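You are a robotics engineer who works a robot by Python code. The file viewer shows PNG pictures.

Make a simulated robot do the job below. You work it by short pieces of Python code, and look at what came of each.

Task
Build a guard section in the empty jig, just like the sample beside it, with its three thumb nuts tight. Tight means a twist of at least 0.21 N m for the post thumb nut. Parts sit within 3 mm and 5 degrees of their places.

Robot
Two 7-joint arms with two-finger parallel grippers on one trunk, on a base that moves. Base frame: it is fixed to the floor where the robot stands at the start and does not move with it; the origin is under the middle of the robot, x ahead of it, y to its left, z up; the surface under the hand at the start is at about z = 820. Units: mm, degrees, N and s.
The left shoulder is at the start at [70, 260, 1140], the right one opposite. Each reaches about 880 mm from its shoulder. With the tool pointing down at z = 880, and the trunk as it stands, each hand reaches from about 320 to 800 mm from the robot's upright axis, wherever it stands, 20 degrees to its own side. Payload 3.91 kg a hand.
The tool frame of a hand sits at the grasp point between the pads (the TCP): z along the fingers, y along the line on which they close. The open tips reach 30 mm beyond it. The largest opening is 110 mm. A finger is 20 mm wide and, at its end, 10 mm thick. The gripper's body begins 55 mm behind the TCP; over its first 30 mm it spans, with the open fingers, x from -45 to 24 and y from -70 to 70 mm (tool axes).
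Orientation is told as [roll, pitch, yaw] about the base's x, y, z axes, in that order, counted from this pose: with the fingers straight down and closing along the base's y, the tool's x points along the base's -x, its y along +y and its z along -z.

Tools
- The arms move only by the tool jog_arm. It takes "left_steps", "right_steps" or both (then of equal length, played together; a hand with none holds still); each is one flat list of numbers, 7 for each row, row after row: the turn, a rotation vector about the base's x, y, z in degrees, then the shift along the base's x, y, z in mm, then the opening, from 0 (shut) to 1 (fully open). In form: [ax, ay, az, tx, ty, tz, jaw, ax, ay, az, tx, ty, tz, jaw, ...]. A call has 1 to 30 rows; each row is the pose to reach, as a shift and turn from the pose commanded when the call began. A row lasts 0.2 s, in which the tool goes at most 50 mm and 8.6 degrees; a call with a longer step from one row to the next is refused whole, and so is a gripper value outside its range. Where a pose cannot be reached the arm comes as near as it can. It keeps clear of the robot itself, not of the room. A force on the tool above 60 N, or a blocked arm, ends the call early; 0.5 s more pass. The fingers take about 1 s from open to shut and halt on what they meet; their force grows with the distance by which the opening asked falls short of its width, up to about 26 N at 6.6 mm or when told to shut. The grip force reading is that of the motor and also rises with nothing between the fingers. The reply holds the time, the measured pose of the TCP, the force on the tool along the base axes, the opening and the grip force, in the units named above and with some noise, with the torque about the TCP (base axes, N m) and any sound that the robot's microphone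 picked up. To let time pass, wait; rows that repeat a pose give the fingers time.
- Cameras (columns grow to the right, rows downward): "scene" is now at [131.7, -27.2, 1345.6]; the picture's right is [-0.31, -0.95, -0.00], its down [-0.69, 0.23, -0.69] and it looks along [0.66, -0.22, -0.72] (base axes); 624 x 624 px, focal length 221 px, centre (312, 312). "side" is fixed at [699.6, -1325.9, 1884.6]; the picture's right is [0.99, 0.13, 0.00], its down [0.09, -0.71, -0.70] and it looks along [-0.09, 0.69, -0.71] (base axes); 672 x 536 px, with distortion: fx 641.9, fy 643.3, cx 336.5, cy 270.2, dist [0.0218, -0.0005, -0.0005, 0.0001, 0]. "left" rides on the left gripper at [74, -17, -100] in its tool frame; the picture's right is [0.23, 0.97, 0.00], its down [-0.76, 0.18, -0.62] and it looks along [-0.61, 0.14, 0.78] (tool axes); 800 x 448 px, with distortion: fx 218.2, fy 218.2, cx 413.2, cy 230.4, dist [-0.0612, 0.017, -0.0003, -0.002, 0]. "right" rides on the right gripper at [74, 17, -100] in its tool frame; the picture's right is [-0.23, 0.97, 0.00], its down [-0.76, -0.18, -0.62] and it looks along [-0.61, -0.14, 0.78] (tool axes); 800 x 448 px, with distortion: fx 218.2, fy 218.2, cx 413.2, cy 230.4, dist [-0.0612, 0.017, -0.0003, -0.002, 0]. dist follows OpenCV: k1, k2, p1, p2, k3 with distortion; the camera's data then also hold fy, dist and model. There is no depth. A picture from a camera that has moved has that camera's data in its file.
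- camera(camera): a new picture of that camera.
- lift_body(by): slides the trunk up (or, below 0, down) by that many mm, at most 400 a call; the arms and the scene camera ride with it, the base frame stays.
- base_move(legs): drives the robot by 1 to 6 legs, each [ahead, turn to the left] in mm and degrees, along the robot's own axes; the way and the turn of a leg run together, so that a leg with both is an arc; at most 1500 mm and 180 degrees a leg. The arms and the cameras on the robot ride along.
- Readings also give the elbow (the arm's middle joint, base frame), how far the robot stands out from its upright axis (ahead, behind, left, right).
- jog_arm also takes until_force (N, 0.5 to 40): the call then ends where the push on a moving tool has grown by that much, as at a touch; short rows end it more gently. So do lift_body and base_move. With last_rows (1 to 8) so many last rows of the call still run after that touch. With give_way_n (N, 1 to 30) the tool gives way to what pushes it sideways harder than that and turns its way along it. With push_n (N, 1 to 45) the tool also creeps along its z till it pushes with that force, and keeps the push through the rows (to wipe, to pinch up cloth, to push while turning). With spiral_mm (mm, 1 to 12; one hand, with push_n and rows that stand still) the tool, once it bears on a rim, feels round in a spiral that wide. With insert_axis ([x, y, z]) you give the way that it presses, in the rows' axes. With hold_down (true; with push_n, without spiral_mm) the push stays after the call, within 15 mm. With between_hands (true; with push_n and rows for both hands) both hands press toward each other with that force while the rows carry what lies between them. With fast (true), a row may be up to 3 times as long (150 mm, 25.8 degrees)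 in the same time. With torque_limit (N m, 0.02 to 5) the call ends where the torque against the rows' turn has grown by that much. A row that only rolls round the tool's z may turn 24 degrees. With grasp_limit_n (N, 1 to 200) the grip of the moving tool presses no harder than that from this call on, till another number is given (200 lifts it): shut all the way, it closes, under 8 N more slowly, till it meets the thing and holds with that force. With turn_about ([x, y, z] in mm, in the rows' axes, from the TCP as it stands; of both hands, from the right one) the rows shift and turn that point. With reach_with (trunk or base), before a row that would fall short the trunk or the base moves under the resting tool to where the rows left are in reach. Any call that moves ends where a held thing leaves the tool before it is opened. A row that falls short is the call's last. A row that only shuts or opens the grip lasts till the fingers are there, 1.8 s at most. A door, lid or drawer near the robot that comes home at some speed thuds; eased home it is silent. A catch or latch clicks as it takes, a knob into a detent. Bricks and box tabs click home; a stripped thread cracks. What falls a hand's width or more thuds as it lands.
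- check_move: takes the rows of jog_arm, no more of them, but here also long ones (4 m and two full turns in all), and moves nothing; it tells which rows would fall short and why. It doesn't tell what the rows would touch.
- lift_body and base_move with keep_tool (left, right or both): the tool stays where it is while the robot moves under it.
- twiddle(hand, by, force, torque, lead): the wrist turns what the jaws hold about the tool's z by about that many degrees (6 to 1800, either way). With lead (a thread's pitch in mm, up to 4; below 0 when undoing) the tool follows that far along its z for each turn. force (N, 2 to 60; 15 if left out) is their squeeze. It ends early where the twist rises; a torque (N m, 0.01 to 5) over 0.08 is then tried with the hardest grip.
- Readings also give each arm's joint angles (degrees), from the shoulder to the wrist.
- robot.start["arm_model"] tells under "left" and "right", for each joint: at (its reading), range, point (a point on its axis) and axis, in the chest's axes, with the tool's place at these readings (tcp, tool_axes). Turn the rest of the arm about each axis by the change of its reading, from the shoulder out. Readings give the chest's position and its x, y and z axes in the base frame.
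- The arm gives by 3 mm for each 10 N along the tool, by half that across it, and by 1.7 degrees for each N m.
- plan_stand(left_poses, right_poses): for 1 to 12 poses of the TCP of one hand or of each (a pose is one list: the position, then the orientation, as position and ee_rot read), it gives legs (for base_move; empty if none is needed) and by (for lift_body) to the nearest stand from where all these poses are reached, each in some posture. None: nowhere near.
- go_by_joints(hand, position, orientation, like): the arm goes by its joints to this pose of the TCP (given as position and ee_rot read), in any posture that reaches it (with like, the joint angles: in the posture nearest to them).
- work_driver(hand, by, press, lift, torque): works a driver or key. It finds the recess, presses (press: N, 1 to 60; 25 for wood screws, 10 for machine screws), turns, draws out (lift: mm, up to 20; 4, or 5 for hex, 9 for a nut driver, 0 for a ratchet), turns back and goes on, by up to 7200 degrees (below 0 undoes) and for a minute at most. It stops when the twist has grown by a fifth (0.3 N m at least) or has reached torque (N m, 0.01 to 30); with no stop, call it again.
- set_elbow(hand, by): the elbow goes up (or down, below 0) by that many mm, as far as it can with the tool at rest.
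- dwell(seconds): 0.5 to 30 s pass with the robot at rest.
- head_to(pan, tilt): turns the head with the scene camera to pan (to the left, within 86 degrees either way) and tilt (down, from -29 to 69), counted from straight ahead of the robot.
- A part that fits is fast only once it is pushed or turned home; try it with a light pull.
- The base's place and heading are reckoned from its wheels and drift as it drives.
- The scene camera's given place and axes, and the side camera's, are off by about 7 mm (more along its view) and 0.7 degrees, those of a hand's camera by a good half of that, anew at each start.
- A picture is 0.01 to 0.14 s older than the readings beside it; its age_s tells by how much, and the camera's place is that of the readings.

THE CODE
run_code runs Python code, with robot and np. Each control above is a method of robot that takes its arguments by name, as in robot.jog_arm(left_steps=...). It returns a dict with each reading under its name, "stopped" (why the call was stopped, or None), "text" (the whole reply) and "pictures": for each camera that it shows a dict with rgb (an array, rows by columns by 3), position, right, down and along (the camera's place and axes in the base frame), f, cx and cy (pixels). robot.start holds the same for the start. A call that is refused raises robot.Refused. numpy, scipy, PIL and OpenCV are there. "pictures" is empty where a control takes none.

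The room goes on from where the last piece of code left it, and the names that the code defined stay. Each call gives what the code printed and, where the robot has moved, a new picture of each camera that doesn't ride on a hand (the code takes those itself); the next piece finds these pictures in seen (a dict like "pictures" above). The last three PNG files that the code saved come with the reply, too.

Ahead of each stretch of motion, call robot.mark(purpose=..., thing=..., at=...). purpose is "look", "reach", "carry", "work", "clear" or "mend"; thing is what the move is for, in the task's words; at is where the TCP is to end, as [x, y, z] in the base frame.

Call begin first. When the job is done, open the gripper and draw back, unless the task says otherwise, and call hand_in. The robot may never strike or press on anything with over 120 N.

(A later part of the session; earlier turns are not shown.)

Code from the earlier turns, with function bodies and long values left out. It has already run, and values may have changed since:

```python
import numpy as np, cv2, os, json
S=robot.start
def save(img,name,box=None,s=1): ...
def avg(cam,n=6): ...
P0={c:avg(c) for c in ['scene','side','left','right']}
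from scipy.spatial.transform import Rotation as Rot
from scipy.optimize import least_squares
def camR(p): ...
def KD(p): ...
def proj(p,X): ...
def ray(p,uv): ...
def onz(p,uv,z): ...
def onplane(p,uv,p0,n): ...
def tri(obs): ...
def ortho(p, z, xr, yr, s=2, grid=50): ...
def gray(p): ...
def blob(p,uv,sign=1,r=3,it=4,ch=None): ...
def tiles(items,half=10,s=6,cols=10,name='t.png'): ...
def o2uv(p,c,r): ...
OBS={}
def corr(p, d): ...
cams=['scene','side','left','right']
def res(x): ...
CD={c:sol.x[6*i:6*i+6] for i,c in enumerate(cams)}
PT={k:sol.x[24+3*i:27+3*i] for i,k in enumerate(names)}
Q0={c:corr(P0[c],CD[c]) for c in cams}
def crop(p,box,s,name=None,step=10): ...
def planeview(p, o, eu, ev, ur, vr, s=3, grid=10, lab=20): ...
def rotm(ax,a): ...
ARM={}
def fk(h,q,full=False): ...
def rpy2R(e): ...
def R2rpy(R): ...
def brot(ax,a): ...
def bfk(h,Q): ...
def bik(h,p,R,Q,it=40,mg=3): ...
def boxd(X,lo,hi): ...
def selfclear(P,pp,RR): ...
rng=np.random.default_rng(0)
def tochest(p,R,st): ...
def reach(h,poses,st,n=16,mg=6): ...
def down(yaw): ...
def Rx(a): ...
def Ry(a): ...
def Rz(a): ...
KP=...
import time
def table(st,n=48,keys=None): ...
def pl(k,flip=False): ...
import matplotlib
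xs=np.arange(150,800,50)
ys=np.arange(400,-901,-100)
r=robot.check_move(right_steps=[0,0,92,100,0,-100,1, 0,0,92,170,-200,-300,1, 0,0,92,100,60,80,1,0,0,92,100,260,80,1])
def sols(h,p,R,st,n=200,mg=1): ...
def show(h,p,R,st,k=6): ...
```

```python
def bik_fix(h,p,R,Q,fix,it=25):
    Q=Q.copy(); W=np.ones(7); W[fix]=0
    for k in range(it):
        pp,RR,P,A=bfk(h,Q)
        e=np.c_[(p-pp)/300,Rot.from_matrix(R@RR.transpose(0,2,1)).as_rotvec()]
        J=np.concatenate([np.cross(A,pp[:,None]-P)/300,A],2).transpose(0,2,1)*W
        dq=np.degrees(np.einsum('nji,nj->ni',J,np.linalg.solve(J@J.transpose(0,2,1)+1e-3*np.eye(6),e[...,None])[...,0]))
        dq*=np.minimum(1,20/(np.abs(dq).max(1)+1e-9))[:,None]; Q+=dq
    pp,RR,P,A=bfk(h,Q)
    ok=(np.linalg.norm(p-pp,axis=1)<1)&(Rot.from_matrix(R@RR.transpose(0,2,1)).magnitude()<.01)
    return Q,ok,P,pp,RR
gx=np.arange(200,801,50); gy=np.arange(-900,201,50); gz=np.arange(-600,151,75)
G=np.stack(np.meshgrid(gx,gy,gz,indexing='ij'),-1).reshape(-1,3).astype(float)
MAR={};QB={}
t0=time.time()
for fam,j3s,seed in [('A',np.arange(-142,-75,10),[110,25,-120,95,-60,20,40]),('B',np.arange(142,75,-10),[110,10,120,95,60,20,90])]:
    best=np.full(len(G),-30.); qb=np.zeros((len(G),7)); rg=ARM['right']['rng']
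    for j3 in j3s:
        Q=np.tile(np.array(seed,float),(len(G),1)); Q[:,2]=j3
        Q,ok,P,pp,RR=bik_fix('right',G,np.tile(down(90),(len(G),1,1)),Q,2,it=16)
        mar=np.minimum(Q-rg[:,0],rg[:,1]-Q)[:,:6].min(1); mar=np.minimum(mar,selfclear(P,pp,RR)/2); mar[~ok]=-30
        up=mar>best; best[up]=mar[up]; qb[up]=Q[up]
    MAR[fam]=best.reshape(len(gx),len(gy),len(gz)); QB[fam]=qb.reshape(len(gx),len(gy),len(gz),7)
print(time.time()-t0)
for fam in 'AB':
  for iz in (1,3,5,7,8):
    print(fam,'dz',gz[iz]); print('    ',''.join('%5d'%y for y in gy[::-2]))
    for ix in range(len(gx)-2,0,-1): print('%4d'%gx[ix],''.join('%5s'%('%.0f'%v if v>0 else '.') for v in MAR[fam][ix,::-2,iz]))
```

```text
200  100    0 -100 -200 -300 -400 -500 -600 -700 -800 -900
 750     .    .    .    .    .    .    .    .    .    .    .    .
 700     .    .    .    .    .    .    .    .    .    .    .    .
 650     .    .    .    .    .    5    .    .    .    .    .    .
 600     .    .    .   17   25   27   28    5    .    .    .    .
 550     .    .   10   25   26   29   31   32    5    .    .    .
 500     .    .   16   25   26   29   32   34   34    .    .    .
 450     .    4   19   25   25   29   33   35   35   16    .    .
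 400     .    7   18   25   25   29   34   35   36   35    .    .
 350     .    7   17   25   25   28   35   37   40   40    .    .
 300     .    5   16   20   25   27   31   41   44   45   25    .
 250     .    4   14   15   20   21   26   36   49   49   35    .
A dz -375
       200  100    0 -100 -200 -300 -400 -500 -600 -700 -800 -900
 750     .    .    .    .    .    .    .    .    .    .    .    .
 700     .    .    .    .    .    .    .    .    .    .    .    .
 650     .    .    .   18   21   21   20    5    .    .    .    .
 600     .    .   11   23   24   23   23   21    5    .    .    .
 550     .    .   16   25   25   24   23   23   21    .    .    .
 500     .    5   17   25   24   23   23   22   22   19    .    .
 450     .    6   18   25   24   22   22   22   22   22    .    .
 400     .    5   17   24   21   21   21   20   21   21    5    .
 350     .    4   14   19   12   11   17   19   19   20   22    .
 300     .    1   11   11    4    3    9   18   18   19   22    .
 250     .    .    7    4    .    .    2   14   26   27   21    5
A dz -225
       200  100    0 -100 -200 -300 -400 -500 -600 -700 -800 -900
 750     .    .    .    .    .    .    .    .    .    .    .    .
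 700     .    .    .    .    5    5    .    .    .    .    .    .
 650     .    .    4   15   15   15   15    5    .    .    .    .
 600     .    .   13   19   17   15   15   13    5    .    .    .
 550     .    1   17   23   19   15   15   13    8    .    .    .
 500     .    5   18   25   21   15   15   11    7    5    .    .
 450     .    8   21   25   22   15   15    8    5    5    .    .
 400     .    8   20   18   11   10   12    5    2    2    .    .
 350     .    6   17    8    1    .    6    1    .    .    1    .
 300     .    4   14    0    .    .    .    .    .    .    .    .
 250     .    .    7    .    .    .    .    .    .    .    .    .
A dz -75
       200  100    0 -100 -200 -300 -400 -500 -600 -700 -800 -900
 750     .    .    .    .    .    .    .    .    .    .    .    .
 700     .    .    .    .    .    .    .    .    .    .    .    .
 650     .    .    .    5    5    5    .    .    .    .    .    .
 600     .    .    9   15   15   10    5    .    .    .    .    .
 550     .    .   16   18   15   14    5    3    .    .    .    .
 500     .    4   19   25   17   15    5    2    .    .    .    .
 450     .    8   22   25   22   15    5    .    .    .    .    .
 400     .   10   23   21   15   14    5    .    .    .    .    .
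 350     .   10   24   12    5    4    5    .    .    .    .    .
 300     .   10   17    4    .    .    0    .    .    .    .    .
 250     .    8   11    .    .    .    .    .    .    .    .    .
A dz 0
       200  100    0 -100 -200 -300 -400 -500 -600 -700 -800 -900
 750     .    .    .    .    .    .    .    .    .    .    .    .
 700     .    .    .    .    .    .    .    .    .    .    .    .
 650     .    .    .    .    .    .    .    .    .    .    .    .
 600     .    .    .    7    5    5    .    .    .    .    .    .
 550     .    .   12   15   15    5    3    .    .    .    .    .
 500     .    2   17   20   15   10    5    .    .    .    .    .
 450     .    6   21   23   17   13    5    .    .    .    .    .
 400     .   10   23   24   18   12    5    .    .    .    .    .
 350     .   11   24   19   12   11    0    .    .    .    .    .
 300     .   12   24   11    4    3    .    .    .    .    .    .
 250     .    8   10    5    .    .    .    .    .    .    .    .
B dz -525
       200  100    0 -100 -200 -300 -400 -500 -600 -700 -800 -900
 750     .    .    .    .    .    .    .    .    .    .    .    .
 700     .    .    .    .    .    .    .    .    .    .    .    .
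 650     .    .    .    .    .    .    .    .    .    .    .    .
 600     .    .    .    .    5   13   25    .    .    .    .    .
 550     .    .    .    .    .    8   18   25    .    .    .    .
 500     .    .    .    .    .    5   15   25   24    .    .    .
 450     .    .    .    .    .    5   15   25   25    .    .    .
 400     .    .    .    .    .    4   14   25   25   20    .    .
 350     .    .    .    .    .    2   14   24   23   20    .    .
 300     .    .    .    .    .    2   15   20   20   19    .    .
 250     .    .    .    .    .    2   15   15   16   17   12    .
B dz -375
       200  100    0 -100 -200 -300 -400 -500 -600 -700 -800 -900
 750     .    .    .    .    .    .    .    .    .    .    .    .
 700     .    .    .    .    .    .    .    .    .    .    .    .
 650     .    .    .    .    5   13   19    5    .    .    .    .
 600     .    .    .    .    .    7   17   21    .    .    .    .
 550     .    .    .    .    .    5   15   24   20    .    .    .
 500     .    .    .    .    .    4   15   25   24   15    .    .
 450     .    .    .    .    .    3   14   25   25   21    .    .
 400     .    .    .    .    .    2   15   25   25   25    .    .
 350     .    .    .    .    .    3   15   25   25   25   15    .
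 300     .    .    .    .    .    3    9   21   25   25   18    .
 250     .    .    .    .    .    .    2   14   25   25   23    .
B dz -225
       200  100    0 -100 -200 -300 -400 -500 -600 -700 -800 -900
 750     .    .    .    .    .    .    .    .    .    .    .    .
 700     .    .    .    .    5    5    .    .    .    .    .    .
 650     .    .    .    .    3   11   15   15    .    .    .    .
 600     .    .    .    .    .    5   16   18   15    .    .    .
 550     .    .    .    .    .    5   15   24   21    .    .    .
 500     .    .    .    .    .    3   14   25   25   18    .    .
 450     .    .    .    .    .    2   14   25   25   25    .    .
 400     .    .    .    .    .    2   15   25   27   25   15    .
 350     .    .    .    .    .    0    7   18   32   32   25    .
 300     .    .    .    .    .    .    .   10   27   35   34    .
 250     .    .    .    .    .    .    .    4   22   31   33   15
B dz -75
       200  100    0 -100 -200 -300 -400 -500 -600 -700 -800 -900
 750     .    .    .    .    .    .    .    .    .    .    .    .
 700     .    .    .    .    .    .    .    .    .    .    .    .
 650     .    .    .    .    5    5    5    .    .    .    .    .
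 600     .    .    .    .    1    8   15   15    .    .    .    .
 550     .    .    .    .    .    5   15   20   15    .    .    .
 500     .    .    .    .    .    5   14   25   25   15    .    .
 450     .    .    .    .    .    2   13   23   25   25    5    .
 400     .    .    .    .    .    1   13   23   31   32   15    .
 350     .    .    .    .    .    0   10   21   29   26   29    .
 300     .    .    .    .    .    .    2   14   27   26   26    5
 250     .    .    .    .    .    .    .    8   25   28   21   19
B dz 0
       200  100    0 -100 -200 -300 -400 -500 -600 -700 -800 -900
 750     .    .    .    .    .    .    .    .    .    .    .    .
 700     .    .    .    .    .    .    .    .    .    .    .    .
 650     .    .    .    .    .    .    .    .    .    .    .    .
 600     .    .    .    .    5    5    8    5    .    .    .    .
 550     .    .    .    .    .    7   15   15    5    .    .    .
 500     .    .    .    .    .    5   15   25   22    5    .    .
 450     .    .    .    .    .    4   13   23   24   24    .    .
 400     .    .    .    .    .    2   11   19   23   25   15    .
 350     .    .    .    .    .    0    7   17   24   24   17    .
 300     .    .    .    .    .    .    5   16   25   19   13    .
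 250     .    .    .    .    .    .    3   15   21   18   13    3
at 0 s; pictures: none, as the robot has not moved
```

```python
from scipy.interpolate import RegularGridInterpolator as RGI
IM={f:RGI((gx,gy,gz),np.maximum(MAR[f],-10),bounds_error=False,fill_value=-10) for f in 'AB'}
ST=np.stack(np.meshgrid(np.arange(0,301,20),np.arange(-450,51,25),np.arange(-40,41,5),np.arange(1200,1431,45),indexing='ij'),-1).reshape(-1,4).astype(float)
def marg(h,p,fam='A',ST=ST):
    d=np.array(p,float)-ST[:,[0,1,3]]; c,s=np.cos(np.radians(ST[:,2])),np.sin(np.radians(ST[:,2]))
    q=np.c_[c*d[:,0]+s*d[:,1],-s*d[:,0]+c*d[:,1],d[:,2]]
    if h=='left': q[:,1]*=-1
    return IM[fam](q)
pts={k:v[0] for k,v in KP.items()}
pts.update(bay1m=(543,-231,1150),bay2m=(549,-392,1150),mid=(546,-312,1140),Pth=(860,-652,1000))
MM={(h,k):marg(h,p) for h in ('left','right') for k,p in pts.items()}
jobs={'postA':['postA'],'postB':['postB'],'postC':['postC']}
for r in ['R1','R2','R3','R4','R5','R6']:
    jobs[r+'>1']=[r,'bay1','bay1m']; jobs[r+'>2']=[r,'bay2','bay2m']
jobs.update({'Py':['Py','bay2','bay2m'],'Pg':['Pg','bay1','bay1m'],'Pc':['Pc','bay1m','bay1h'],'Pt':['Pt','bay2m','bay2h'],'bar':['bar','mid']})
for w in ['w1','w2','w3','n1','n2','n3']:
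    for t in '123': jobs[w+'>'+t]=[w,'t'+t]
JM={(h,j):np.min([MM[h,k] for k in ks],0) for h in ('left','right') for j,ks in jobs.items()}
def jb(name):
    return np.max([v for (h,j),v in JM.items() if j.split('>')[0]==name],0)
allj=['postA','postB','postC','R1','R2','R3','R4','R5','R6','Py','Pg','Pc','Pt','bar','w1','w2','w3','n1','n2','n3']
BJ={n:jb(n) for n in allj}
def rep(i):
    print(ST[i],' '.join('%s:%s%.0f'%(j,h[0].upper(),v[i]) for (h,j),v in JM.items() if v[i]>4))
sc=sum(np.clip(BJ[n],0,10) for n in allj)
for i in np.argsort(-sc)[:3]: print(sc[i]); rep(i)
for grp in [['postA','postB','R1','R2'],['postA','postB','postC','R1','R2'],['Py','Pg','Pc','Pt','R3','R4','R5'],['Py','Pg','Pc','Pt','R3','R4','R5','postC'],['R6','R5'],['bar','w1','n1','n2','n3'],['w2','w3','R6'],['w2','w3','R6','bar','w1','n1','n2','n3']]:
    s=np.min([BJ[n] for n in grp],0); i=np.argmax(s); print(grp,'%.1f'%s[i]); rep(i)
```

```text
177.23317847540997
[ 180. -400.   15. 1335.] postA:L26 postB:L17 R1>1:L20 R1>2:L7 R2>1:L20 R2>2:L7 R3>1:L9 R3>2:L7 bar:L19 w1>1:L13 w1>2:L13 n1>1:L11 n1>2:L11 postC:R32 R3>1:R10 R3>2:R11 R4>1:R10 R4>2:R11 R5>1:R10 R5>2:R11 Py:R11 Pg:R10 Pc:R12 Pt:R11 w2>2:R7 n1>2:R13 n2>2:R12 n3>2:R19
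176.72137492724758
[ 200. -450.   20. 1335.] postA:L17 postB:L12 R1>1:L19 R1>2:L8 R2>1:L19 R2>2:L8 R3>1:L11 R3>2:L8 bar:L19 w1>1:L15 w1>2:L15 n1>1:L13 n1>2:L13 postC:R27 R3>1:R8 R3>2:R12 R4>1:R8 R4>2:R12 R5>1:R8 R5>2:R12 Py:R12 Pg:R8 Pc:R10 Pt:R12 w2>2:R15 n1>2:R10 n2>2:R9 n3>2:R14
175.76132745326726
[ 180. -375.   15. 1335.] postA:L26 postB:L16 R1>1:L21 R2>1:L21 R3>1:L5 bar:L16 w1>1:L12 w1>2:L12 n1>1:L8 n1>2:L8 postC:R34 R3>1:R12 R3>2:R8 R4>1:R12 R4>2:R8 R5>1:R12 R5>2:R8 Py:R8 Pg:R12 Pc:R15 Pt:R8 w1>1:R4 w1>2:R6 w2>1:R4 w2>2:R13 n1>1:R4 n1>2:R14 n2>1:R4 n2>2:R11 n3>1:R4 n3>2:R18
['postA', 'postB', 'R1', 'R2'] 25.0
[  80. -325.  -20. 1335.] postA:L33 postB:L29 R1>1:L10 R1>2:L25 R2>1:L10 R2>2:L25 R3>1:L10 R3>2:L25 R4>1:L10 R4>2:L19 bar:L17 w1>1:L6 w1>2:L17 w1>3:L17 n1>1:L6 n1>2:L20 n1>3:L22 postC:R11 R5>2:R6 n1>3:R5 n2>3:R16 n3>3:R16
['postA', 'postB', 'postC', 'R1', 'R2'] 24.7
[ 100. -375.  -10. 1335.] postA:L31 postB:L26 R1>1:L13 R1>2:L25 R2>1:L13 R2>2:L25 R3>1:L13 R3>2:L25 R4>1:L12 R4>2:L12 bar:L20 w1>1:L9 w1>2:L17 w1>3:L17 n1>1:L9 n1>2:L20 n1>3:L18 postC:R26 R5>2:R12 Py:R12 n1>3:R6 n2>3:R22 n3>3:R22
['Py', 'Pg', 'Pc', 'Pt', 'R3', 'R4', 'R5'] 17.2
[ 100. -425.   25. 1335.] R1>1:L17 R2>1:L17 bar:L10 w1>1:L16 w1>2:L10 n1>1:L9 n1>2:L9 postC:R36 R3>1:R17 R3>2:R17 R4>1:R20 R4>2:R18 R5>1:R20 R5>2:R18 Py:R18 Pg:R20 Pc:R21 Pt:R18 w1>1:R10 w1>2:R16 w1>3:R8 n1>1:R10 n1>2:R22 n1>3:R8 n2>1:R10 n2>2:R16 n2>3:R8 n3>1:R10 n3>2:R25 n3>3:R8
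['Py', 'Pg', 'Pc', 'Pt', 'R3', 'R4', 'R5', 'postC'] 17.2
[ 100. -425.   25. 1335.] R1>1:L17 R2>1:L17 bar:L10 w1>1:L16 w1>2:L10 n1>1:L9 n1>2:L9 postC:R36 R3>1:R17 R3>2:R17 R4>1:R20 R4>2:R18 R5>1:R20 R5>2:R18 Py:R18 Pg:R20 Pc:R21 Pt:R18 w1>1:R10 w1>2:R16 w1>3:R8 n1>1:R10 n1>2:R22 n1>3:R8 n2>1:R10 n2>2:R16 n2>3:R8 n3>1:R10 n3>2:R25 n3>3:R8
['R6', 'R5'] 20.5
[ 200. -150.  -35. 1245.] postA:L12 postB:L20 R3>2:L21 R4>2:L20 R6>2:L21 w1>2:L7 w1>3:L7 w3>2:L19 w3>3:L12 n1>2:L11 n1>3:L11 R4>2:R8 R5>2:R20 w1>2:R6 w1>3:R6 n1>2:R14 n1>3:R14 n2>2:R14 n2>3:R24 n3>2:R14 n3>3:R24
['bar', 'w1', 'n1', 'n2', 'n3'] 25.0
[  60. -450.    5. 1425.] R1>1:L23 R1>2:L20 R2>1:L23 R2>2:L20 bar:L25 w1>1:L20 w1>2:L25 w1>3:L11 n1>1:L20 n1>2:L25 n1>3:L11 postC:R33 R5>2:R16 Py:R16 n1>2:R6 n1>3:R10 n2>2:R6 n2>3:R25 n3>2:R6 n3>3:R25
['w2', 'w3', 'R6'] 19.0
[ 240. -175.  -40. 1200.] postB:L7 R3>2:L20 R4>2:L20 R6>2:L19 w2>2:L10 w2>3:L19 w3>2:L10 w3>3:L19 n1>2:L8 n1>3:L8 postC:R10 R4>2:R7 R5>2:R17 Py:R15 n1>2:R8 n1>3:R8 n2>2:R11 n2>3:R24 n3>2:R11 n3>3:R24
['w2', 'w3', 'R6', 'bar', 'w1', 'n1', 'n2', 'n3'] -6.9
[ 180. -400.   -5. 1200.] postA:L18 postB:L20 R1>2:L6 R2>2:L16 R3>2:L18 R4>2:L18 n1>2:L5 n1>3:L5 postC:R20 R4>2:R16 R5>2:R16 Py:R16 n2>2:R5 n2>3:R5 n3>2:R7 n3>3:R16
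at 0 s; pictures: none, as the robot has not moved
```

```python
def J(h,j): return JM[h,j]
L,R_='left','right'
ph1=np.min([J(L,'postA'),J(L,'postB'),J(R_,'postC'),
  J(L,'R1>1'),np.maximum.reduce([J(L,'R2>2'),np.minimum(J(L,'R2>1'),J(R_,'R4>2'))]),
  J(R_,'Py'),J(R_,'Pg'),J(R_,'Pc'),J(R_,'Pt'),np.maximum(J(L,'R3>1'),J(R_,'R3>1')),J(R_,'R4>2'),J(R_,'R5>1')],0)
def anyh(j): return np.maximum(J(L,j),J(R_,j))
import itertools
wm=np.max([np.min([anyh('w%d>%d'%(a+1,b+1)) for a,b in enumerate(pm)],0) for pm in itertools.permutations(range(3))],0)
nm=np.max([np.min([anyh('n%d>%d'%(a+1,b+1)) for a,b in enumerate(pm)],0) for pm in itertools.permutations(range(3))],0)
r6=np.maximum(J(L,'R6>2'),J(L,'R6>1'))
for nme,s in [('ph1',ph1),('r6+bar',np.minimum(r6,J(L,'bar'))),('r6+bar+w',np.minimum(np.minimum(r6,J(L,'bar')),wm)),('w+n',np.minimum(wm,nm)),('n',nm)]:
    print(nme)
    for i in np.argsort(-s)[:6]: print('  ',ST[i],'%.1f'%s[i])
for st in [(160,-425,20,1335),(160,-425,-25,1290),(160,-425,-15,1245),(160,-425,0,1380),(180,-400,-15,1290)]:
    rep(np.where((ST==st).all(1))[0][0])
```

```text
ph1
   [ 140. -325.   10. 1290.] 13.7
   [ 160. -400.   15. 1200.] 13.1
   [ 140. -325.   10. 1245.] 12.9
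   [ 140. -350.   10. 1290.] 12.8
   [ 140. -325.   10. 1335.] 12.7
   [ 160. -350.   10. 1200.] 12.7
r6+bar
   [ 220.   50.  -40. 1335.] 11.1
   [ 200.   50.  -40. 1290.] 9.0
   [ 200.   25.  -35. 1290.] 8.2
   [ 180.   50.  -40. 1290.] 8.2
   [ 200.   50.  -40. 1335.] 7.9
   [ 220.   50.  -40. 1290.] 7.0
r6+bar+w
   [ 180. -400.   -5. 1200.] -6.9
   [ 200. -425.    0. 1200.] -7.7
   [ 180. -425.   -5. 1200.] -8.1
   [ 200. -400.    0. 1200.] -8.1
   [ 180. -350.   -5. 1200.] -8.6
   [ 200. -450.    0. 1200.] -8.7
w+n
   [ 260. -100.  -40. 1200.] 2.2
   [ 260. -125.  -35. 1200.] 1.3
   [ 300.  -75.  -40. 1290.] 1.0
   [ 280.  -75.  -40. 1200.] 1.0
   [ 300.  -75.  -40. 1245.] 0.7
   [ 280.  -75.  -40. 1245.] 0.6
n
   [ 140.  -50.  -15. 1425.] 18.2
   [ 160.  -50.  -15. 1425.] 18.2
   [ 100.  -75.  -10. 1425.] 18.1
   [ 100. -425.   15. 1425.] 18.1
   [ 100. -450.   15. 1335.] 18.1
   [ 120.  -75.  -10. 1425.] 18.0
[ 160. -425.   20. 1335.] postA:L9 R1>1:L24 R1>2:L6 R2>1:L24 R2>2:L6 bar:L17 w1>1:L16 w1>2:L16 n1>1:L12 n1>2:L12 postC:R33 R3>1:R13 R3>2:R13 R4>1:R13 R4>2:R13 R5>1:R13 R5>2:R13 Py:R13 Pg:R13 Pc:R14 Pt:R13 w1>2:R7 w2>2:R8 n1>2:R16 n2>2:R12 n3>2:R19
[ 160. -425.  -25. 1290.] postA:L42 postB:L30 w2>3:L11 w3>3:L11 n2>3:L11 n3>3:L11 postC:R25 n2>3:R5 n3>3:R5
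[ 160. -425.  -15. 1245.] postA:L22 postB:L23 R1>2:L9 R2>2:L9 R3>2:L9 R4>2:L9 w3>3:L5 n2>3:L7 postC:R24 n2>3:R16 n3>3:R16
[ 160. -425.    0. 1380.] postA:L34 postB:L29 R1>1:L8 R1>2:L21 R2>1:L8 R2>2:L21 R3>1:L8 R3>2:L21 R4>1:L8 R4>2:L11 bar:L15 w1>1:L7 w1>2:L15 w1>3:L13 n1>1:L7 n1>2:L15 n1>3:L13 postC:R31 R4>2:R14 R5>2:R14 Py:R14 n1>2:R5 n1>3:R6 n2>2:R5 n2>3:R22 n3>2:R5 n3>3:R22
[ 180. -400.  -15. 1290.] postA:L30 postB:L26 R1>2:L10 R2>2:L10 R3>2:L10 R4>2:L10 R6>2:L4 w2>3:L6 w3>3:L15 n1>3:L10 postC:R25 R4>2:R4 R5>2:R5 Py:R5 n2>3:R18 n3>3:R18
at 0 s; pictures: none, as the robot has not moved
```

```python
ims=[ortho(Q0[c],0,(-900,1300),(-1700,900),.3,200) for c in ['side','scene','right','left']]
save(np.vstack([np.hstack(ims[:2]),np.hstack(ims[2:])]),'a.png')
print(onz(Q0['side'],(1,318),30))
```

```text
[-745.97   48.2    30.  ]
at 0 s; pictures: a.png
```

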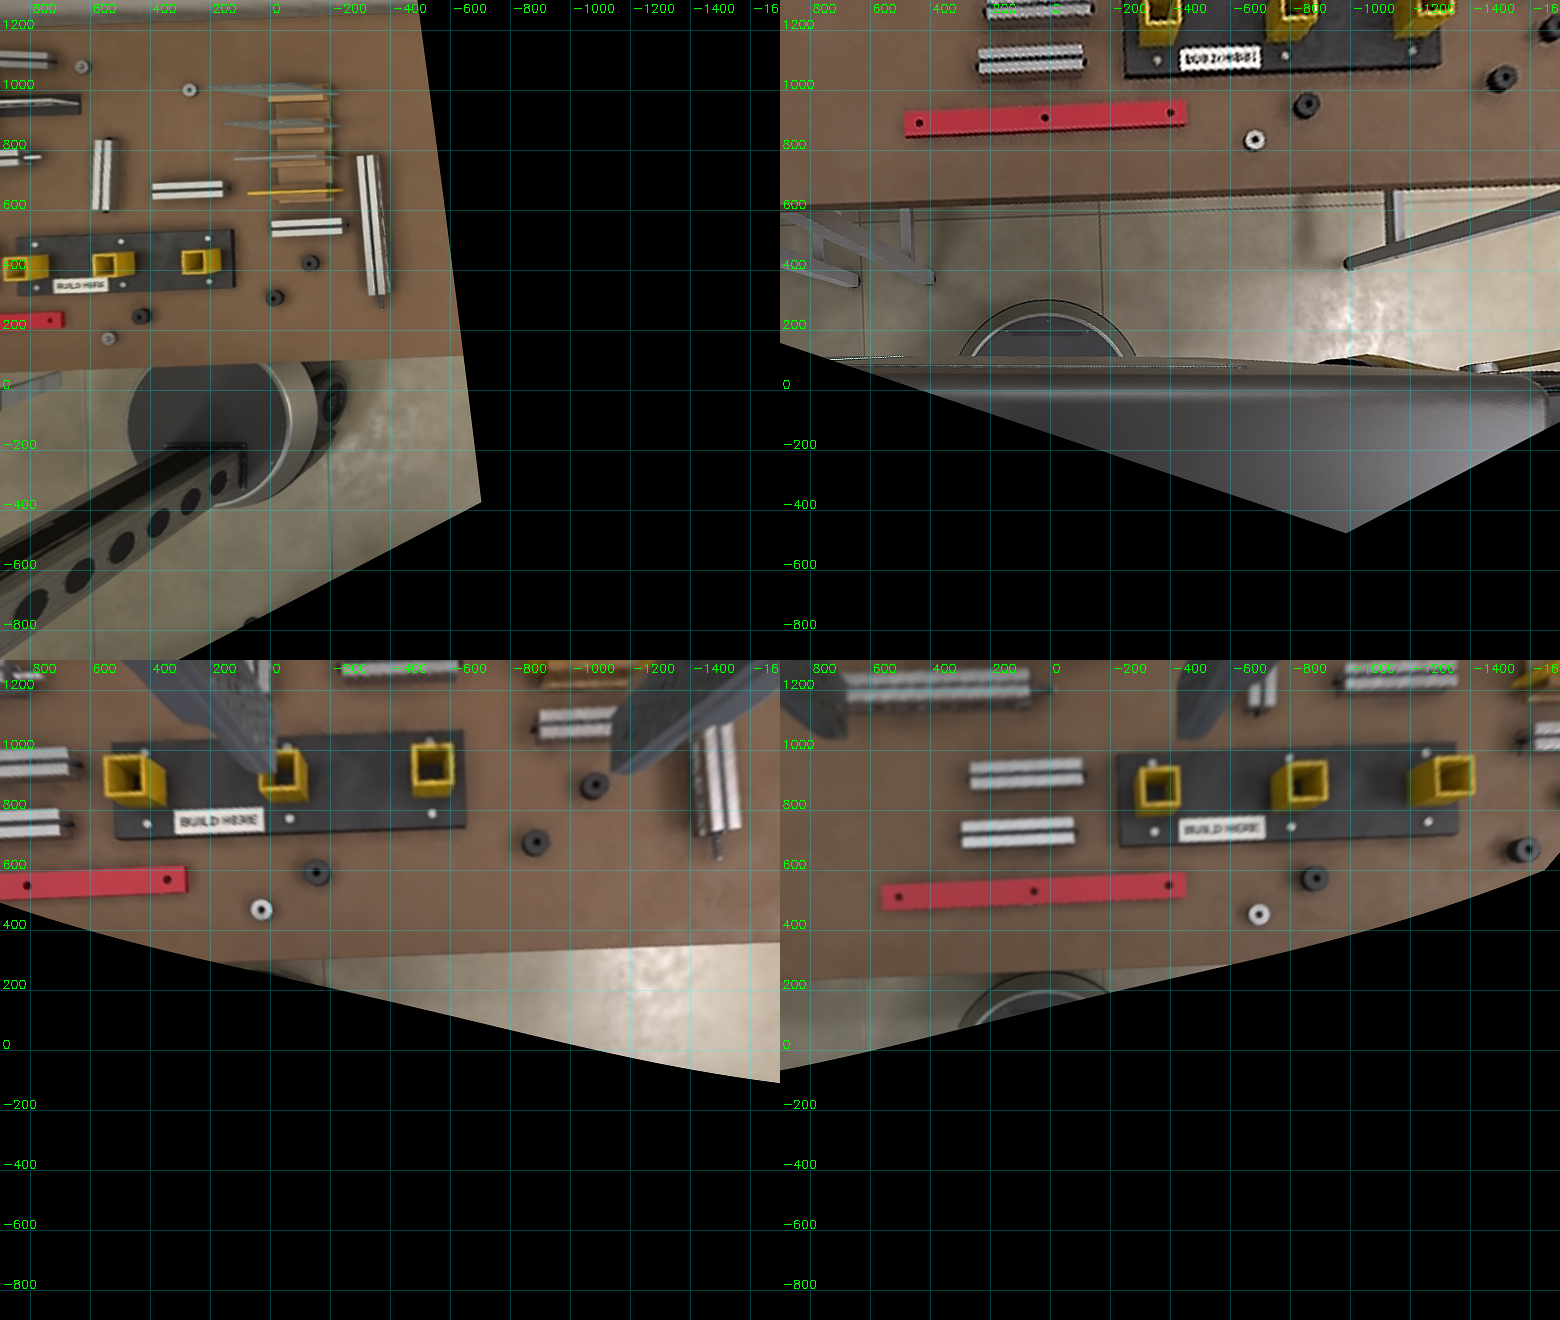

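```python
LOG=[]; PICS=[]; FRAME=0; LAST={}
def brief(r):
    s='t=%s stop=%s'%(r.get('clock'),r.get('stopped'))
    for h in ('left','right'):
        if h+'_position' in r: s+='\n %s p=%s e=%s F=%s T=%s w=%s g=%s q=%s'%(h[0].upper(),r[h+'_position'],r[h+'_ee_rot'],r[h+'_contact_force'],r[h+'_torque'],r[h+'_width'],r[h+'_grip_force'],np.round(r[h+'_joint angles']).astype(int).tolist())
    s+='\n base %s chest %s'%(r.get('robot x, y, heading'),r.get('chest position'))
    known={'stopped','text','clock','pictures','robot x, y, heading','chest position','chest axes','stands out','trunk travel left (down, up)','head pan, tilt','arm_model'}|{h+'_'+k for h in ('left','right') for k in ['position','ee_rot','contact_force','torque','width','grip_force','joint angles','elbow']}
    for k in r:
        if k not in known: s+='\n %s: %s'%(k,r[k])
    print(s)
def note(r,show=True):
    global LAST
    LAST=r
    e={k:v for k,v in r.items() if k!='pictures'}; e['frame']=FRAME; LOG.append(e)
    if show: brief(r)
    return r
def snap(cams=('left','right'),n=3):
    out={}
    for c in cams:
        p=avg(c,n); p['cam']=c; p['frame']=FRAME; p['log']=len(LOG)-1; p['id']=len(PICS); PICS.append(p); out[c]=p
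    return out
note(S,False)
for c in cams:
    p=P0[c]; p['cam']=c; p['frame']=0; p['log']=0; p['id']=len(PICS); PICS.append(p)
robot.mark(purpose='reach',thing='posts: step in front of the jig',at=[661,110,1000])
r=note(robot.lift_body(by=160))
print(r['text'])
P1=snap(('left','right','scene','side'),5)
for c in ('left','right','scene'): print(c,P1[c]['position']-P0[c]['position'],np.degrees(Rot.from_matrix(camR(P1[c]).T@camR(P0[c])).as_rotvec()))
```

```text
t=2.6 stop=None
 L p=[456.0, -32.5, 1342.4] e=[0.0, 0.1, -0.1] F=[-0.5, 0.1, 0.1] T=[-0.02, 0.0, -0.01] w=110.1 g=0.1 q=[149, -9, -122, 84, -52, 62, -172]
 R p=[438.4, -457.8, 1321.7] e=[0.0, 0.1, 0.1] F=[0.5, 0.3, -0.4] T=[0.03, -0.02, 0.01] w=109.8 g=0.1 q=[-17, 142, 22, 100, -75, 47, 125]
 base [-2.9, 1.3, 0.3] chest [-0.2, -0.2, 1300.9]
clock: 2.6
left_position: [456.0, -32.5, 1342.4]
left_ee_rot: [0.0, 0.1, -0.1]
left_contact_force: [-0.5, 0.1, 0.1]
left_torque: [-0.02, 0.0, -0.01]
left_width: 110.1
left_grip_force: 0.1
left_joint angles: [149.2, -8.7, -121.6, 84.2, -51.6, 62.0, -172.0]
left_elbow: [272.9, 178.4, 1611.4]
right_position: [438.4, -457.8, 1321.7]
right_ee_rot: [0.0, 0.1, 0.1]
right_contact_force: [0.5, 0.3, -0.4]
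right_torque: [0.03, -0.02, 0.01]
right_width: 109.8
right_grip_force: 0.1
right_joint angles: [-16.8, 141.6, 22.2, 100.3, -75.1, 47.0, 125.1]
right_elbow: [181.7, -486.1, 1580.6]
trunk travel left (down, up): [-810.0, 130.0]
robot x, y, heading: [-2.9, 1.3, 0.3]
stands out: [503.0, 284.0, 324.0, 568.0]
chest position: [-0.2, -0.2, 1300.9]
chest axes: [[1.0, 0.0, -0.0005], [0.0, 1.0, 0.0004], [0.0005, -0.0004, 1.0]]
head pan, tilt: [-18.2, 46.3]
left [  0.2   0.3 159.3] [0.02 0.07 0.03]
right [ -1.8  -1.4 159.9] [-0.03  0.12  0.07]
scene [  0.6  -0.3 160. ] [ 0.01  0.02 -0.  ]
at 3 s; pictures: scene, side
```

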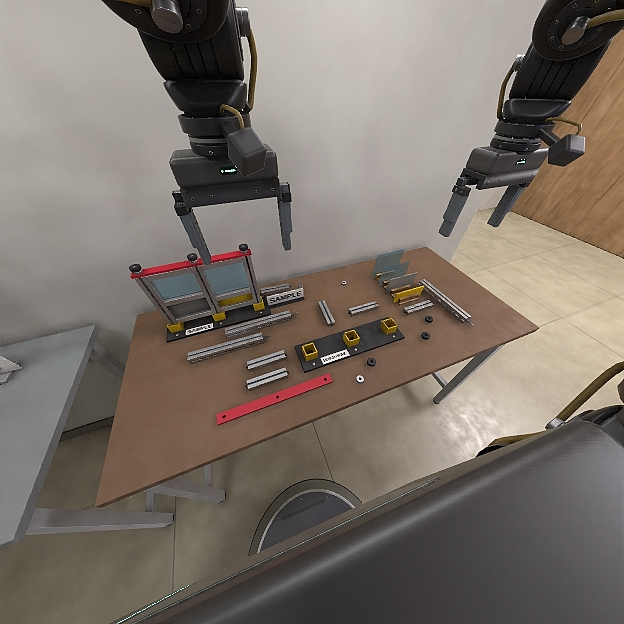

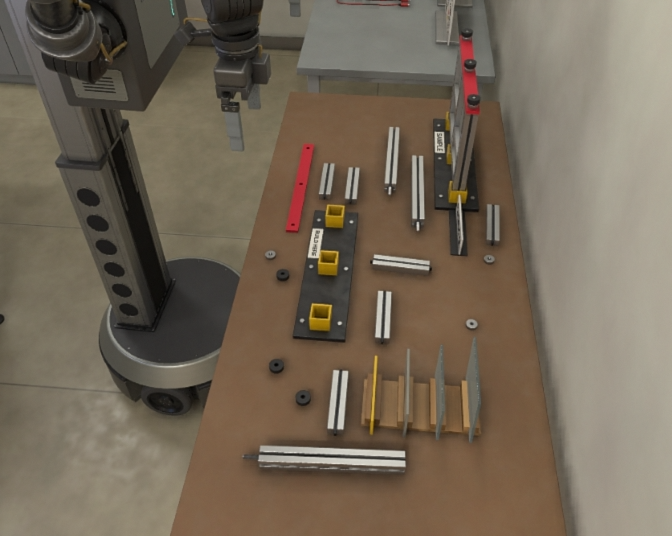

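```python
def arc_end(legs,st=(0,0,0)):
    x,y,h=st
    for L_,t in legs:
        a0=np.radians(h); a1=np.radians(h+t)
        if abs(t)<1e-6: x+=L_*np.cos(a0); y+=L_*np.sin(a0)
        else:
            r_=L_/(a1-a0); x+=r_*(np.sin(a1)-np.sin(a0)); y-=r_*(np.cos(a1)-np.cos(a0))
        h+=t
    return np.array([x,y,h])
s=least_squares(lambda v:arc_end([[0,v[0]],[v[1],0],[90,10-v[0]]])[:2]-[142,-338],[-75,300])
legs=[[0,round(s.x[0],1)],[round(s.x[1]),0],[90,round(10-s.x[0],1)]]; print(legs,arc_end(legs))
robot.mark(purpose='reach',thing='posts: step in front of the jig',at=[661,110,1000])
r=robot.base_move(legs=[[float(a),float(b)] for a,b in legs]); FRAME=1; note(r)
P2=snap(('left','right','scene','side'),5)
save(P2['left']['rgb'],'a.png',None,2); save(P2['right']['rgb'],'b.png',None,2)
print(P2['side']['position'],P0['side']['position'])
```

```text
[[0, np.float64(-76.0)], [303, 0], [90, np.float64(86.0)]] [ 141.89 -338.54   10.  ]
t=11.8 stop=None
 L p=[598.3, -304.2, 1342.7] e=[0.2, -0.1, 9.0] F=[0.1, 0.0, -0.2] T=[0.0, 0.04, -0.01] w=110.1 g=0.0 q=[149, -9, -122, 84, -52, 62, -172]
 R p=[647.9, -727.2, 1321.7] e=[0.0, 0.0, 8.9] F=[0.1, -0.4, -1.3] T=[0.03, -0.02, -0.02] w=109.8 g=0.0 q=[-17, 142, 22, 100, -75, 47, 125]
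 base [144.6, -343.8, 9.1] chest [142.2, -345.7, 1299.8]
[  699.6 -1325.9  1884.6] [  699.6 -1325.9  1884.6]
at 12 s; pictures: scene, side, a.png, b.png
```

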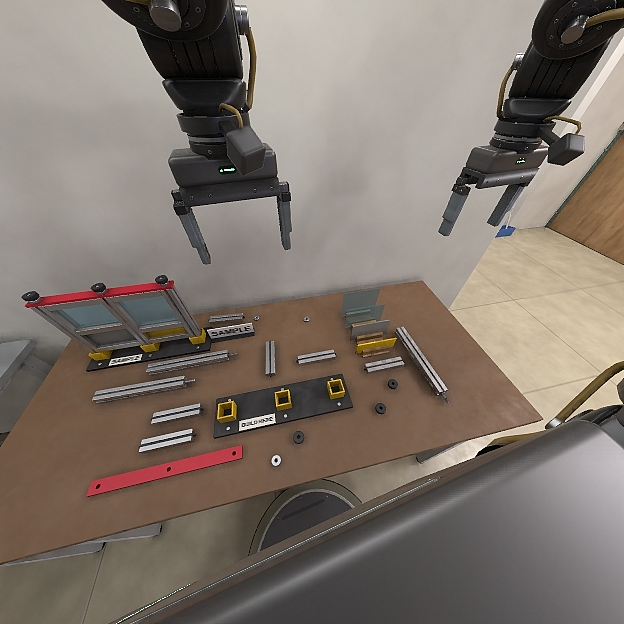

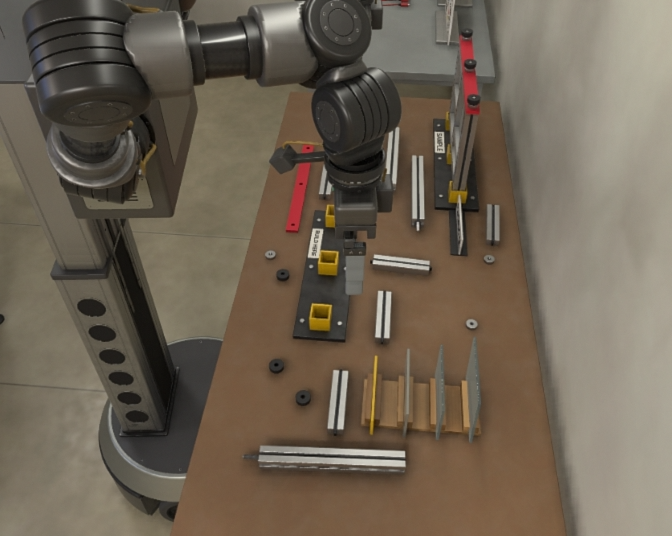

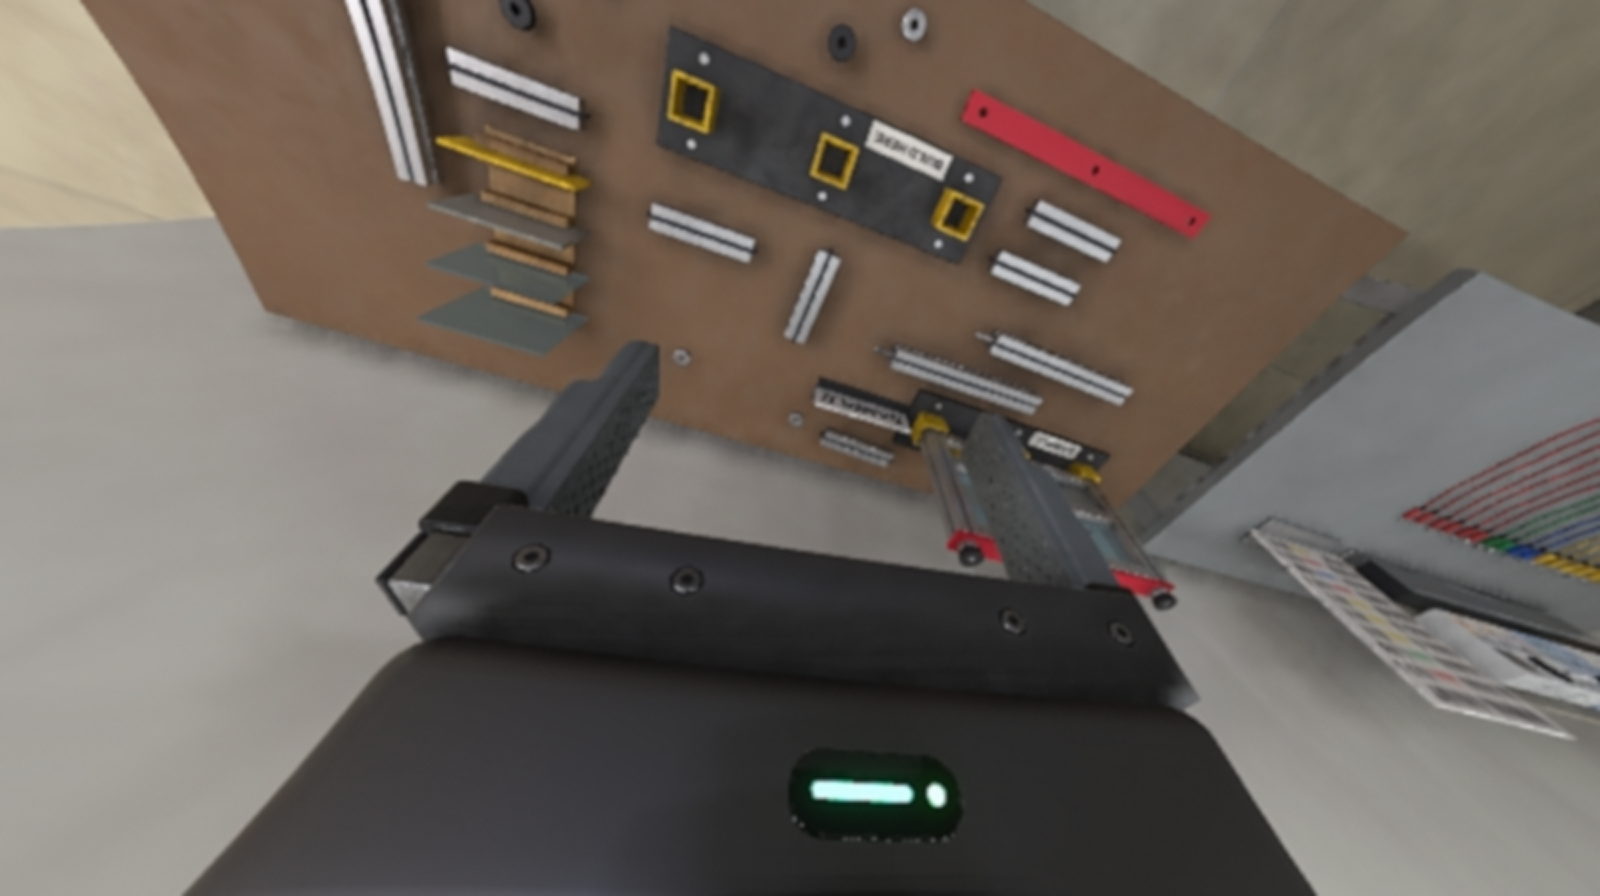

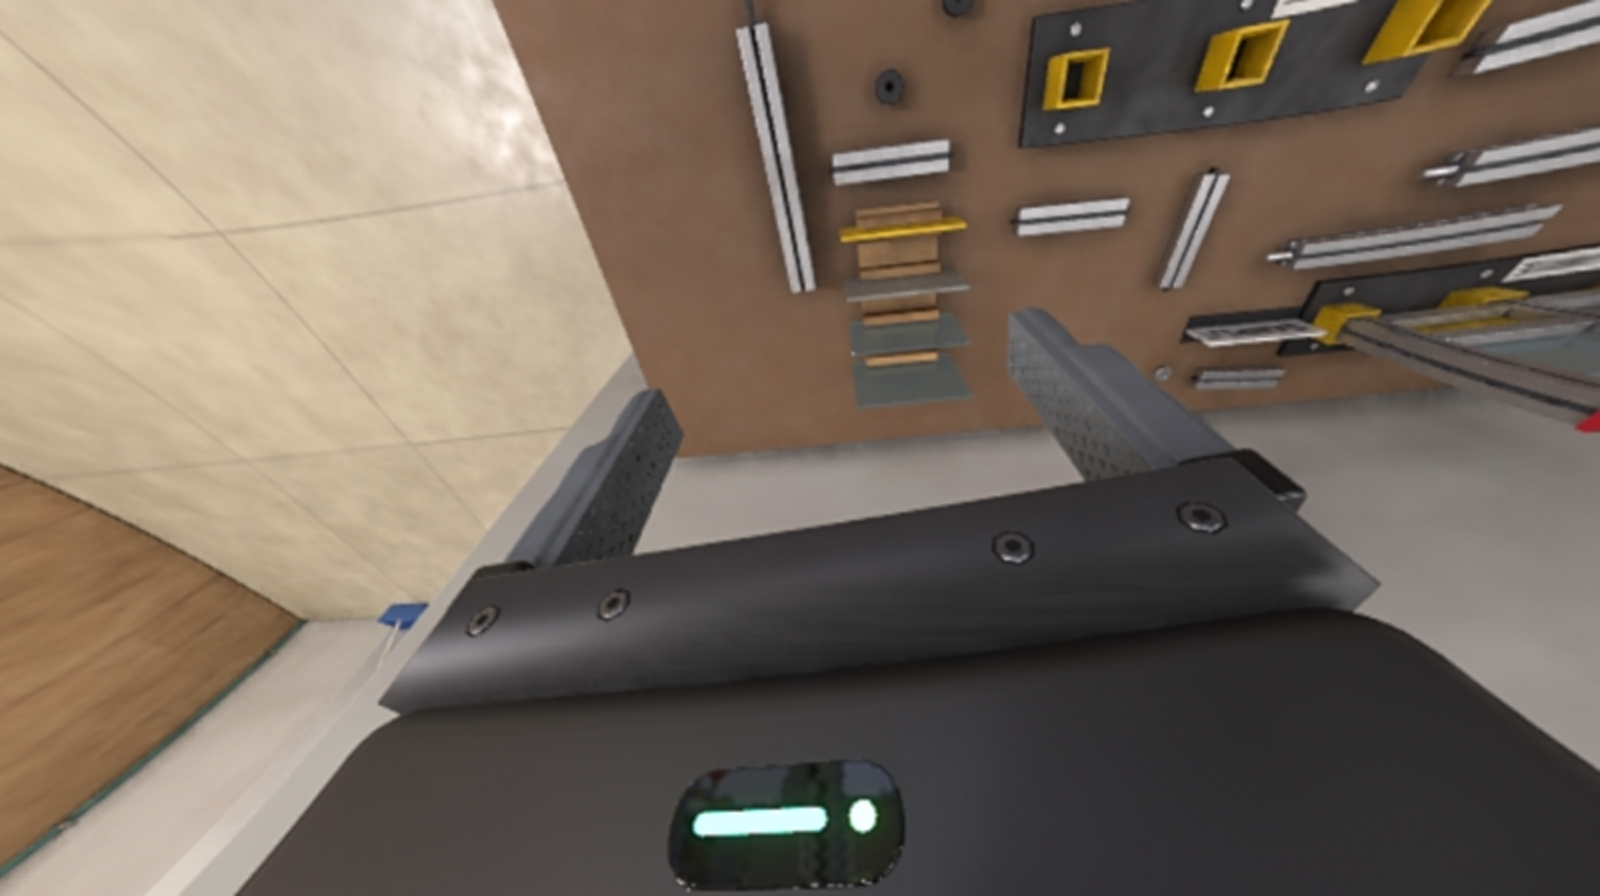

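```python
LM={k:PT[k].copy() for k in PT}
LMOFF=set()   # marks that have been moved away
OB={}  # pic id -> {name:uv}
for c in cams: OB[P0[c]['id']]=dict(OBS[c])
FR={0:np.zeros(3),1:np.zeros(3)}   # world = Rz(h)*(p-c)+c+(dx,dy)
PD={}
FC=np.array([546.,-312,0])
def fr_apply(p,f):
    q=dict(p); Rf=Rz(f[2]); q['position']=Rf@(p['position']-FC)+FC+np.array([f[0],f[1],0])
    for k in ('right','down','along'): q[k]=Rf@p[k]
    return q
def W(p,own=True):
    q=corr(p,CD[p['cam']])
    if p['cam']!='side': q=fr_apply(q,FR[p['frame']])
    if own and p['id'] in PD: q=corr(q,PD[p['id']])
    return q
def lmspec(k): return {'j':(1,4.5,None),'s':(1,4.5,None),'h':(-1,4.5,0),'n':(-1,3.2,None),'w':(-1,3.6,None)}[k[0]]
def rect(p,X,half,s,n=(0,0,1)):
    a=np.arange(-half*s,half*s+1)/s; U,V=np.meshgrid(a,a)
    uv=proj(p,np.array(X)+np.stack([U,V,0*U],-1)).astype(np.float32)
    return cv2.remap(p['rgb'],uv[...,0],uv[...,1],cv2.INTER_CUBIC,borderMode=cv2.BORDER_CONSTANT).astype(np.float32),U,V,uv
def findlm(p,k,search=6):
    q=W(p); X=LM[k].copy(); uv=proj(q,X); H,Wd=p['rgb'].shape[:2]
    if not(5<uv[0]<Wd-5 and 5<uv[1]<H-5): return None
    sg,rad,ch=lmspec(k); d=np.linalg.norm(X-q['position']); px=d/q['f']
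    half=int(rad+search+8)
    im,U,V,_=rect(q,X,half,3); g=(im.mean(2) if ch is None else im[...,ch])*sg
    sm=cv2.GaussianBlur(g,(0,0),rad*3*.5)-cv2.GaussianBlur(g,(0,0),rad*3*1.0)
    sm[np.hypot(U,V)>search]=-1e9; i=np.unravel_index(sm.argmax(),sm.shape); c=np.array([U[i],V[i]])
    Rr=rad+max(1.5,px*1.0) if k[0] in 'jsh' else rad+max(2.5,px)
    for it in range(4):
        rr=np.hypot(U-c[0],V-c[1]); ring=g[(rr>Rr)&(rr<Rr+1.5)]
        bg=np.median(ring); pk=g[rr<rad].max(); w=np.clip(g-(bg+.3*(pk-bg)),0,.4*(pk-bg))*(rr<Rr)
        if w.sum()<=0: return None
        c=np.array([(w*U).sum(),(w*V).sum()])/w.sum()
    con=pk-bg; uni=np.percentile(ring,95)-bg
    if con<(12 if k[0]=='n' else 25) or uni>.4*con or np.hypot(*c)>search+1: return None
    return proj(q,X+np.array([c[0],c[1],0]))
def detect(ps,search=6,name='t.png',skip=()):
    items=[]
    for p in ps:
        OB[p['id']]={}
        for k in LM:
            if k in LMOFF or k in skip: continue
            uv=findlm(p,k,search)
            if uv is not None: OB[p['id']][k]=uv; items.append((p,uv,'%d%s %s'%(p['id'],p['cam'][:2],k)))
    if name and items: tiles(items,half=10,s=5,cols=15,name=name)
LM['w3']=onz(Q0['side'],(489.3,259),827)
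detect([P1[c] for c in ('left','right','scene')]+[P2[c] for c in ('left','right','scene')]+[P1['side']],search=9)
for i in OB: print(i,PICS[i]['cam'],{k:np.round(v-proj(W(PICS[i]),LM[k]),1).tolist() for k,v in OB[i].items()})
```

```text
0 scene {'j1n': [0.0, 0.0], 'j2n': [0.1, 0.1], 'j3n': [-0.1, 0.1], 'h1': [0.1, -0.1], 'h2': [-0.1, -0.0], 'h3': [-0.1, 0.1], 'w1': [-0.0, -0.1], 'w2': [-0.1, -0.0], 'n1': [0.1, -0.0], 'n2': [-0.0, 0.1], 'n3': [0.2, -0.2], 's1': [-0.2, 0.1], 's2': [0.1, -0.0], 's3': [-0.0, -0.0]}
1 side {'j1n': [0.0, 0.1], 'j2n': [0.1, 0.1], 'j3n': [0.2, -0.1], 'j1f': [-0.0, -0.0], 'j2f': [-0.0, -0.0], 'j3f': [-0.2, 0.1], 'h1': [-0.1, -0.0], 'h2': [0.1, -0.0], 'h3': [-0.1, -0.1], 'w1': [-0.1, 0.1], 'w2': [-0.0, 0.0], 'n1': [-0.1, 0.0], 'n2': [0.0, 0.0], 'n3': [0.0, -0.1], 's1': [0.0, 0.0], 's2': [0.1, 0.0], 's3': [-0.0, -0.1]}
2 left {'j1n': [-0.0, 0.1], 'j2n': [-0.1, -0.0], 'j3n': [-0.0, -0.0], 'j3f': [0.0, 0.1], 'h1': [0.1, 0.0], 'h2': [-0.0, -0.2], 'h3': [0.1, -0.0], 'w1': [0.0, -0.0], 'n1': [0.1, 0.2], 'n2': [-0.0, -0.0], 'n3': [0.0, 0.0], 's2': [-0.4, -0.1], 's3': [-0.1, -0.0]}
3 right {'j1n': [0.0, -0.1], 'j2n': [0.2, 0.0], 'j3n': [-0.1, -0.1], 'h3': [-0.2, 0.1], 'h2': [0.0, 0.1], 'w1': [0.0, 0.0], 'n1': [-0.1, -0.1], 'n2': [0.0, 0.1], 'n3': [-0.0, -0.1], 's1': [-0.1, -0.0], 's2': [0.4, 0.0]}
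4 left {'h1': [0.2, -0.1], 'h2': [0.4, -0.1], 'h3': [0.5, 0.2], 'j1f': [0.3, -0.1], 'j1n': [0.3, 0.1], 'j2f': [0.2, -0.2], 'j2n': [0.5, 0.2], 'j3f': [0.5, 0.0], 'j3n': [0.5, 0.2], 'n1': [0.4, 0.0], 'n2': [0.8, 0.3], 'n3': [0.7, 0.1], 's2': [-0.2, 0.0], 's3': [0.4, -0.2], 'w1': [0.5, 0.2]}
5 right {'h1': [-0.5, -1.2], 'h2': [-0.2, -1.1], 'h3': [-0.8, -0.9], 'j1n': [-0.8, -0.8], 'j2n': [-0.8, -0.7], 'j3n': [-1.0, -0.5], 'n1': [-0.9, -0.9], 'n2': [-1.2, -0.5], 'n3': [-1.3, -0.1], 's1': [-0.3, -0.8], 's2': [-0.5, -0.8], 'w1': [-0.9, -0.8]}
6 scene {'h1': [0.2, -0.3], 'h2': [-0.1, -0.0], 'h3': [-0.1, -0.0], 'j1n': [0.0, 0.1], 'j2n': [-0.1, 0.1], 'j3n': [-0.2, -0.1], 'n1': [-0.1, -0.0], 'n2': [-0.1, 0.0], 'n3': [-0.2, -0.0], 's1': [0.0, 0.0], 's2': [0.1, -0.1], 's3': [0.1, -0.2], 'w1': [-0.2, -0.0], 'w2': [-0.1, -0.4]}
8 left {'h1': [0.1, 0.3], 'h2': [0.0, 1.0], 'h3': [0.4, 1.6], 'j1f': [0.7, 1.0], 'j1n': [0.3, 1.3], 'j2f': [1.0, 1.5], 'j2n': [1.0, 2.0], 'j3f': [1.5, 2.1], 'j3n': [1.4, 3.0], 'n1': [0.7, 2.5], 's1': [0.3, -0.3], 's2': [0.2, -0.3], 's3': [1.1, 0.3], 'w1': [0.7, 2.2]}
9 right {'j1f': [2.0, -0.6], 'j2f': [1.7, -0.4], 'j3f': [1.7, -0.0], 'j3n': [1.7, 0.4], 'n3': [1.8, 0.6], 's2': [2.6, -1.1], 's3': [2.1, -0.5]}
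10 scene {'h1': [-1.4, -0.4], 'h2': [-1.5, -0.6], 'h3': [-1.7, -0.7], 'j1n': [-1.7, -0.6], 'j2n': [-2.1, -0.6], 'j3n': [-2.2, -0.7], 'n1': [-2.1, -1.0], 'n2': [-2.3, -0.8], 'n3': [-2.3, -0.7], 's1': [-1.3, -0.2], 's2': [-1.5, -0.3], 's3': [-1.7, -0.3], 'w1': [-2.1, -0.9], 'w2': [-1.6, -0.5], 'w3': [-1.7, -0.2]}
7 side {'h1': [-0.1, -0.0], 'h2': [0.0, -0.0], 'h3': [-0.1, -0.1], 'j1f': [-0.0, -0.0], 'j1n': [0.0, 0.1], 'j2f': [-0.0, -0.0], 'j2n': [0.1, 0.1], 'j3f': [-0.1, 0.0], 'j3n': [0.2, -0.1], 'n1': [-0.1, 0.0], 'n2': [0.1, -0.0], 'n3': [0.0, -0.0], 's1': [0.0, 0.0], 's2': [0.1, -0.0], 's3': [0.0, -0.1], 'w1': [-0.0, 0.0], 'w2': [-0.0, 0.0], 'w3': [-0.7, -0.6]}
at 12 s; pictures: t.png
```

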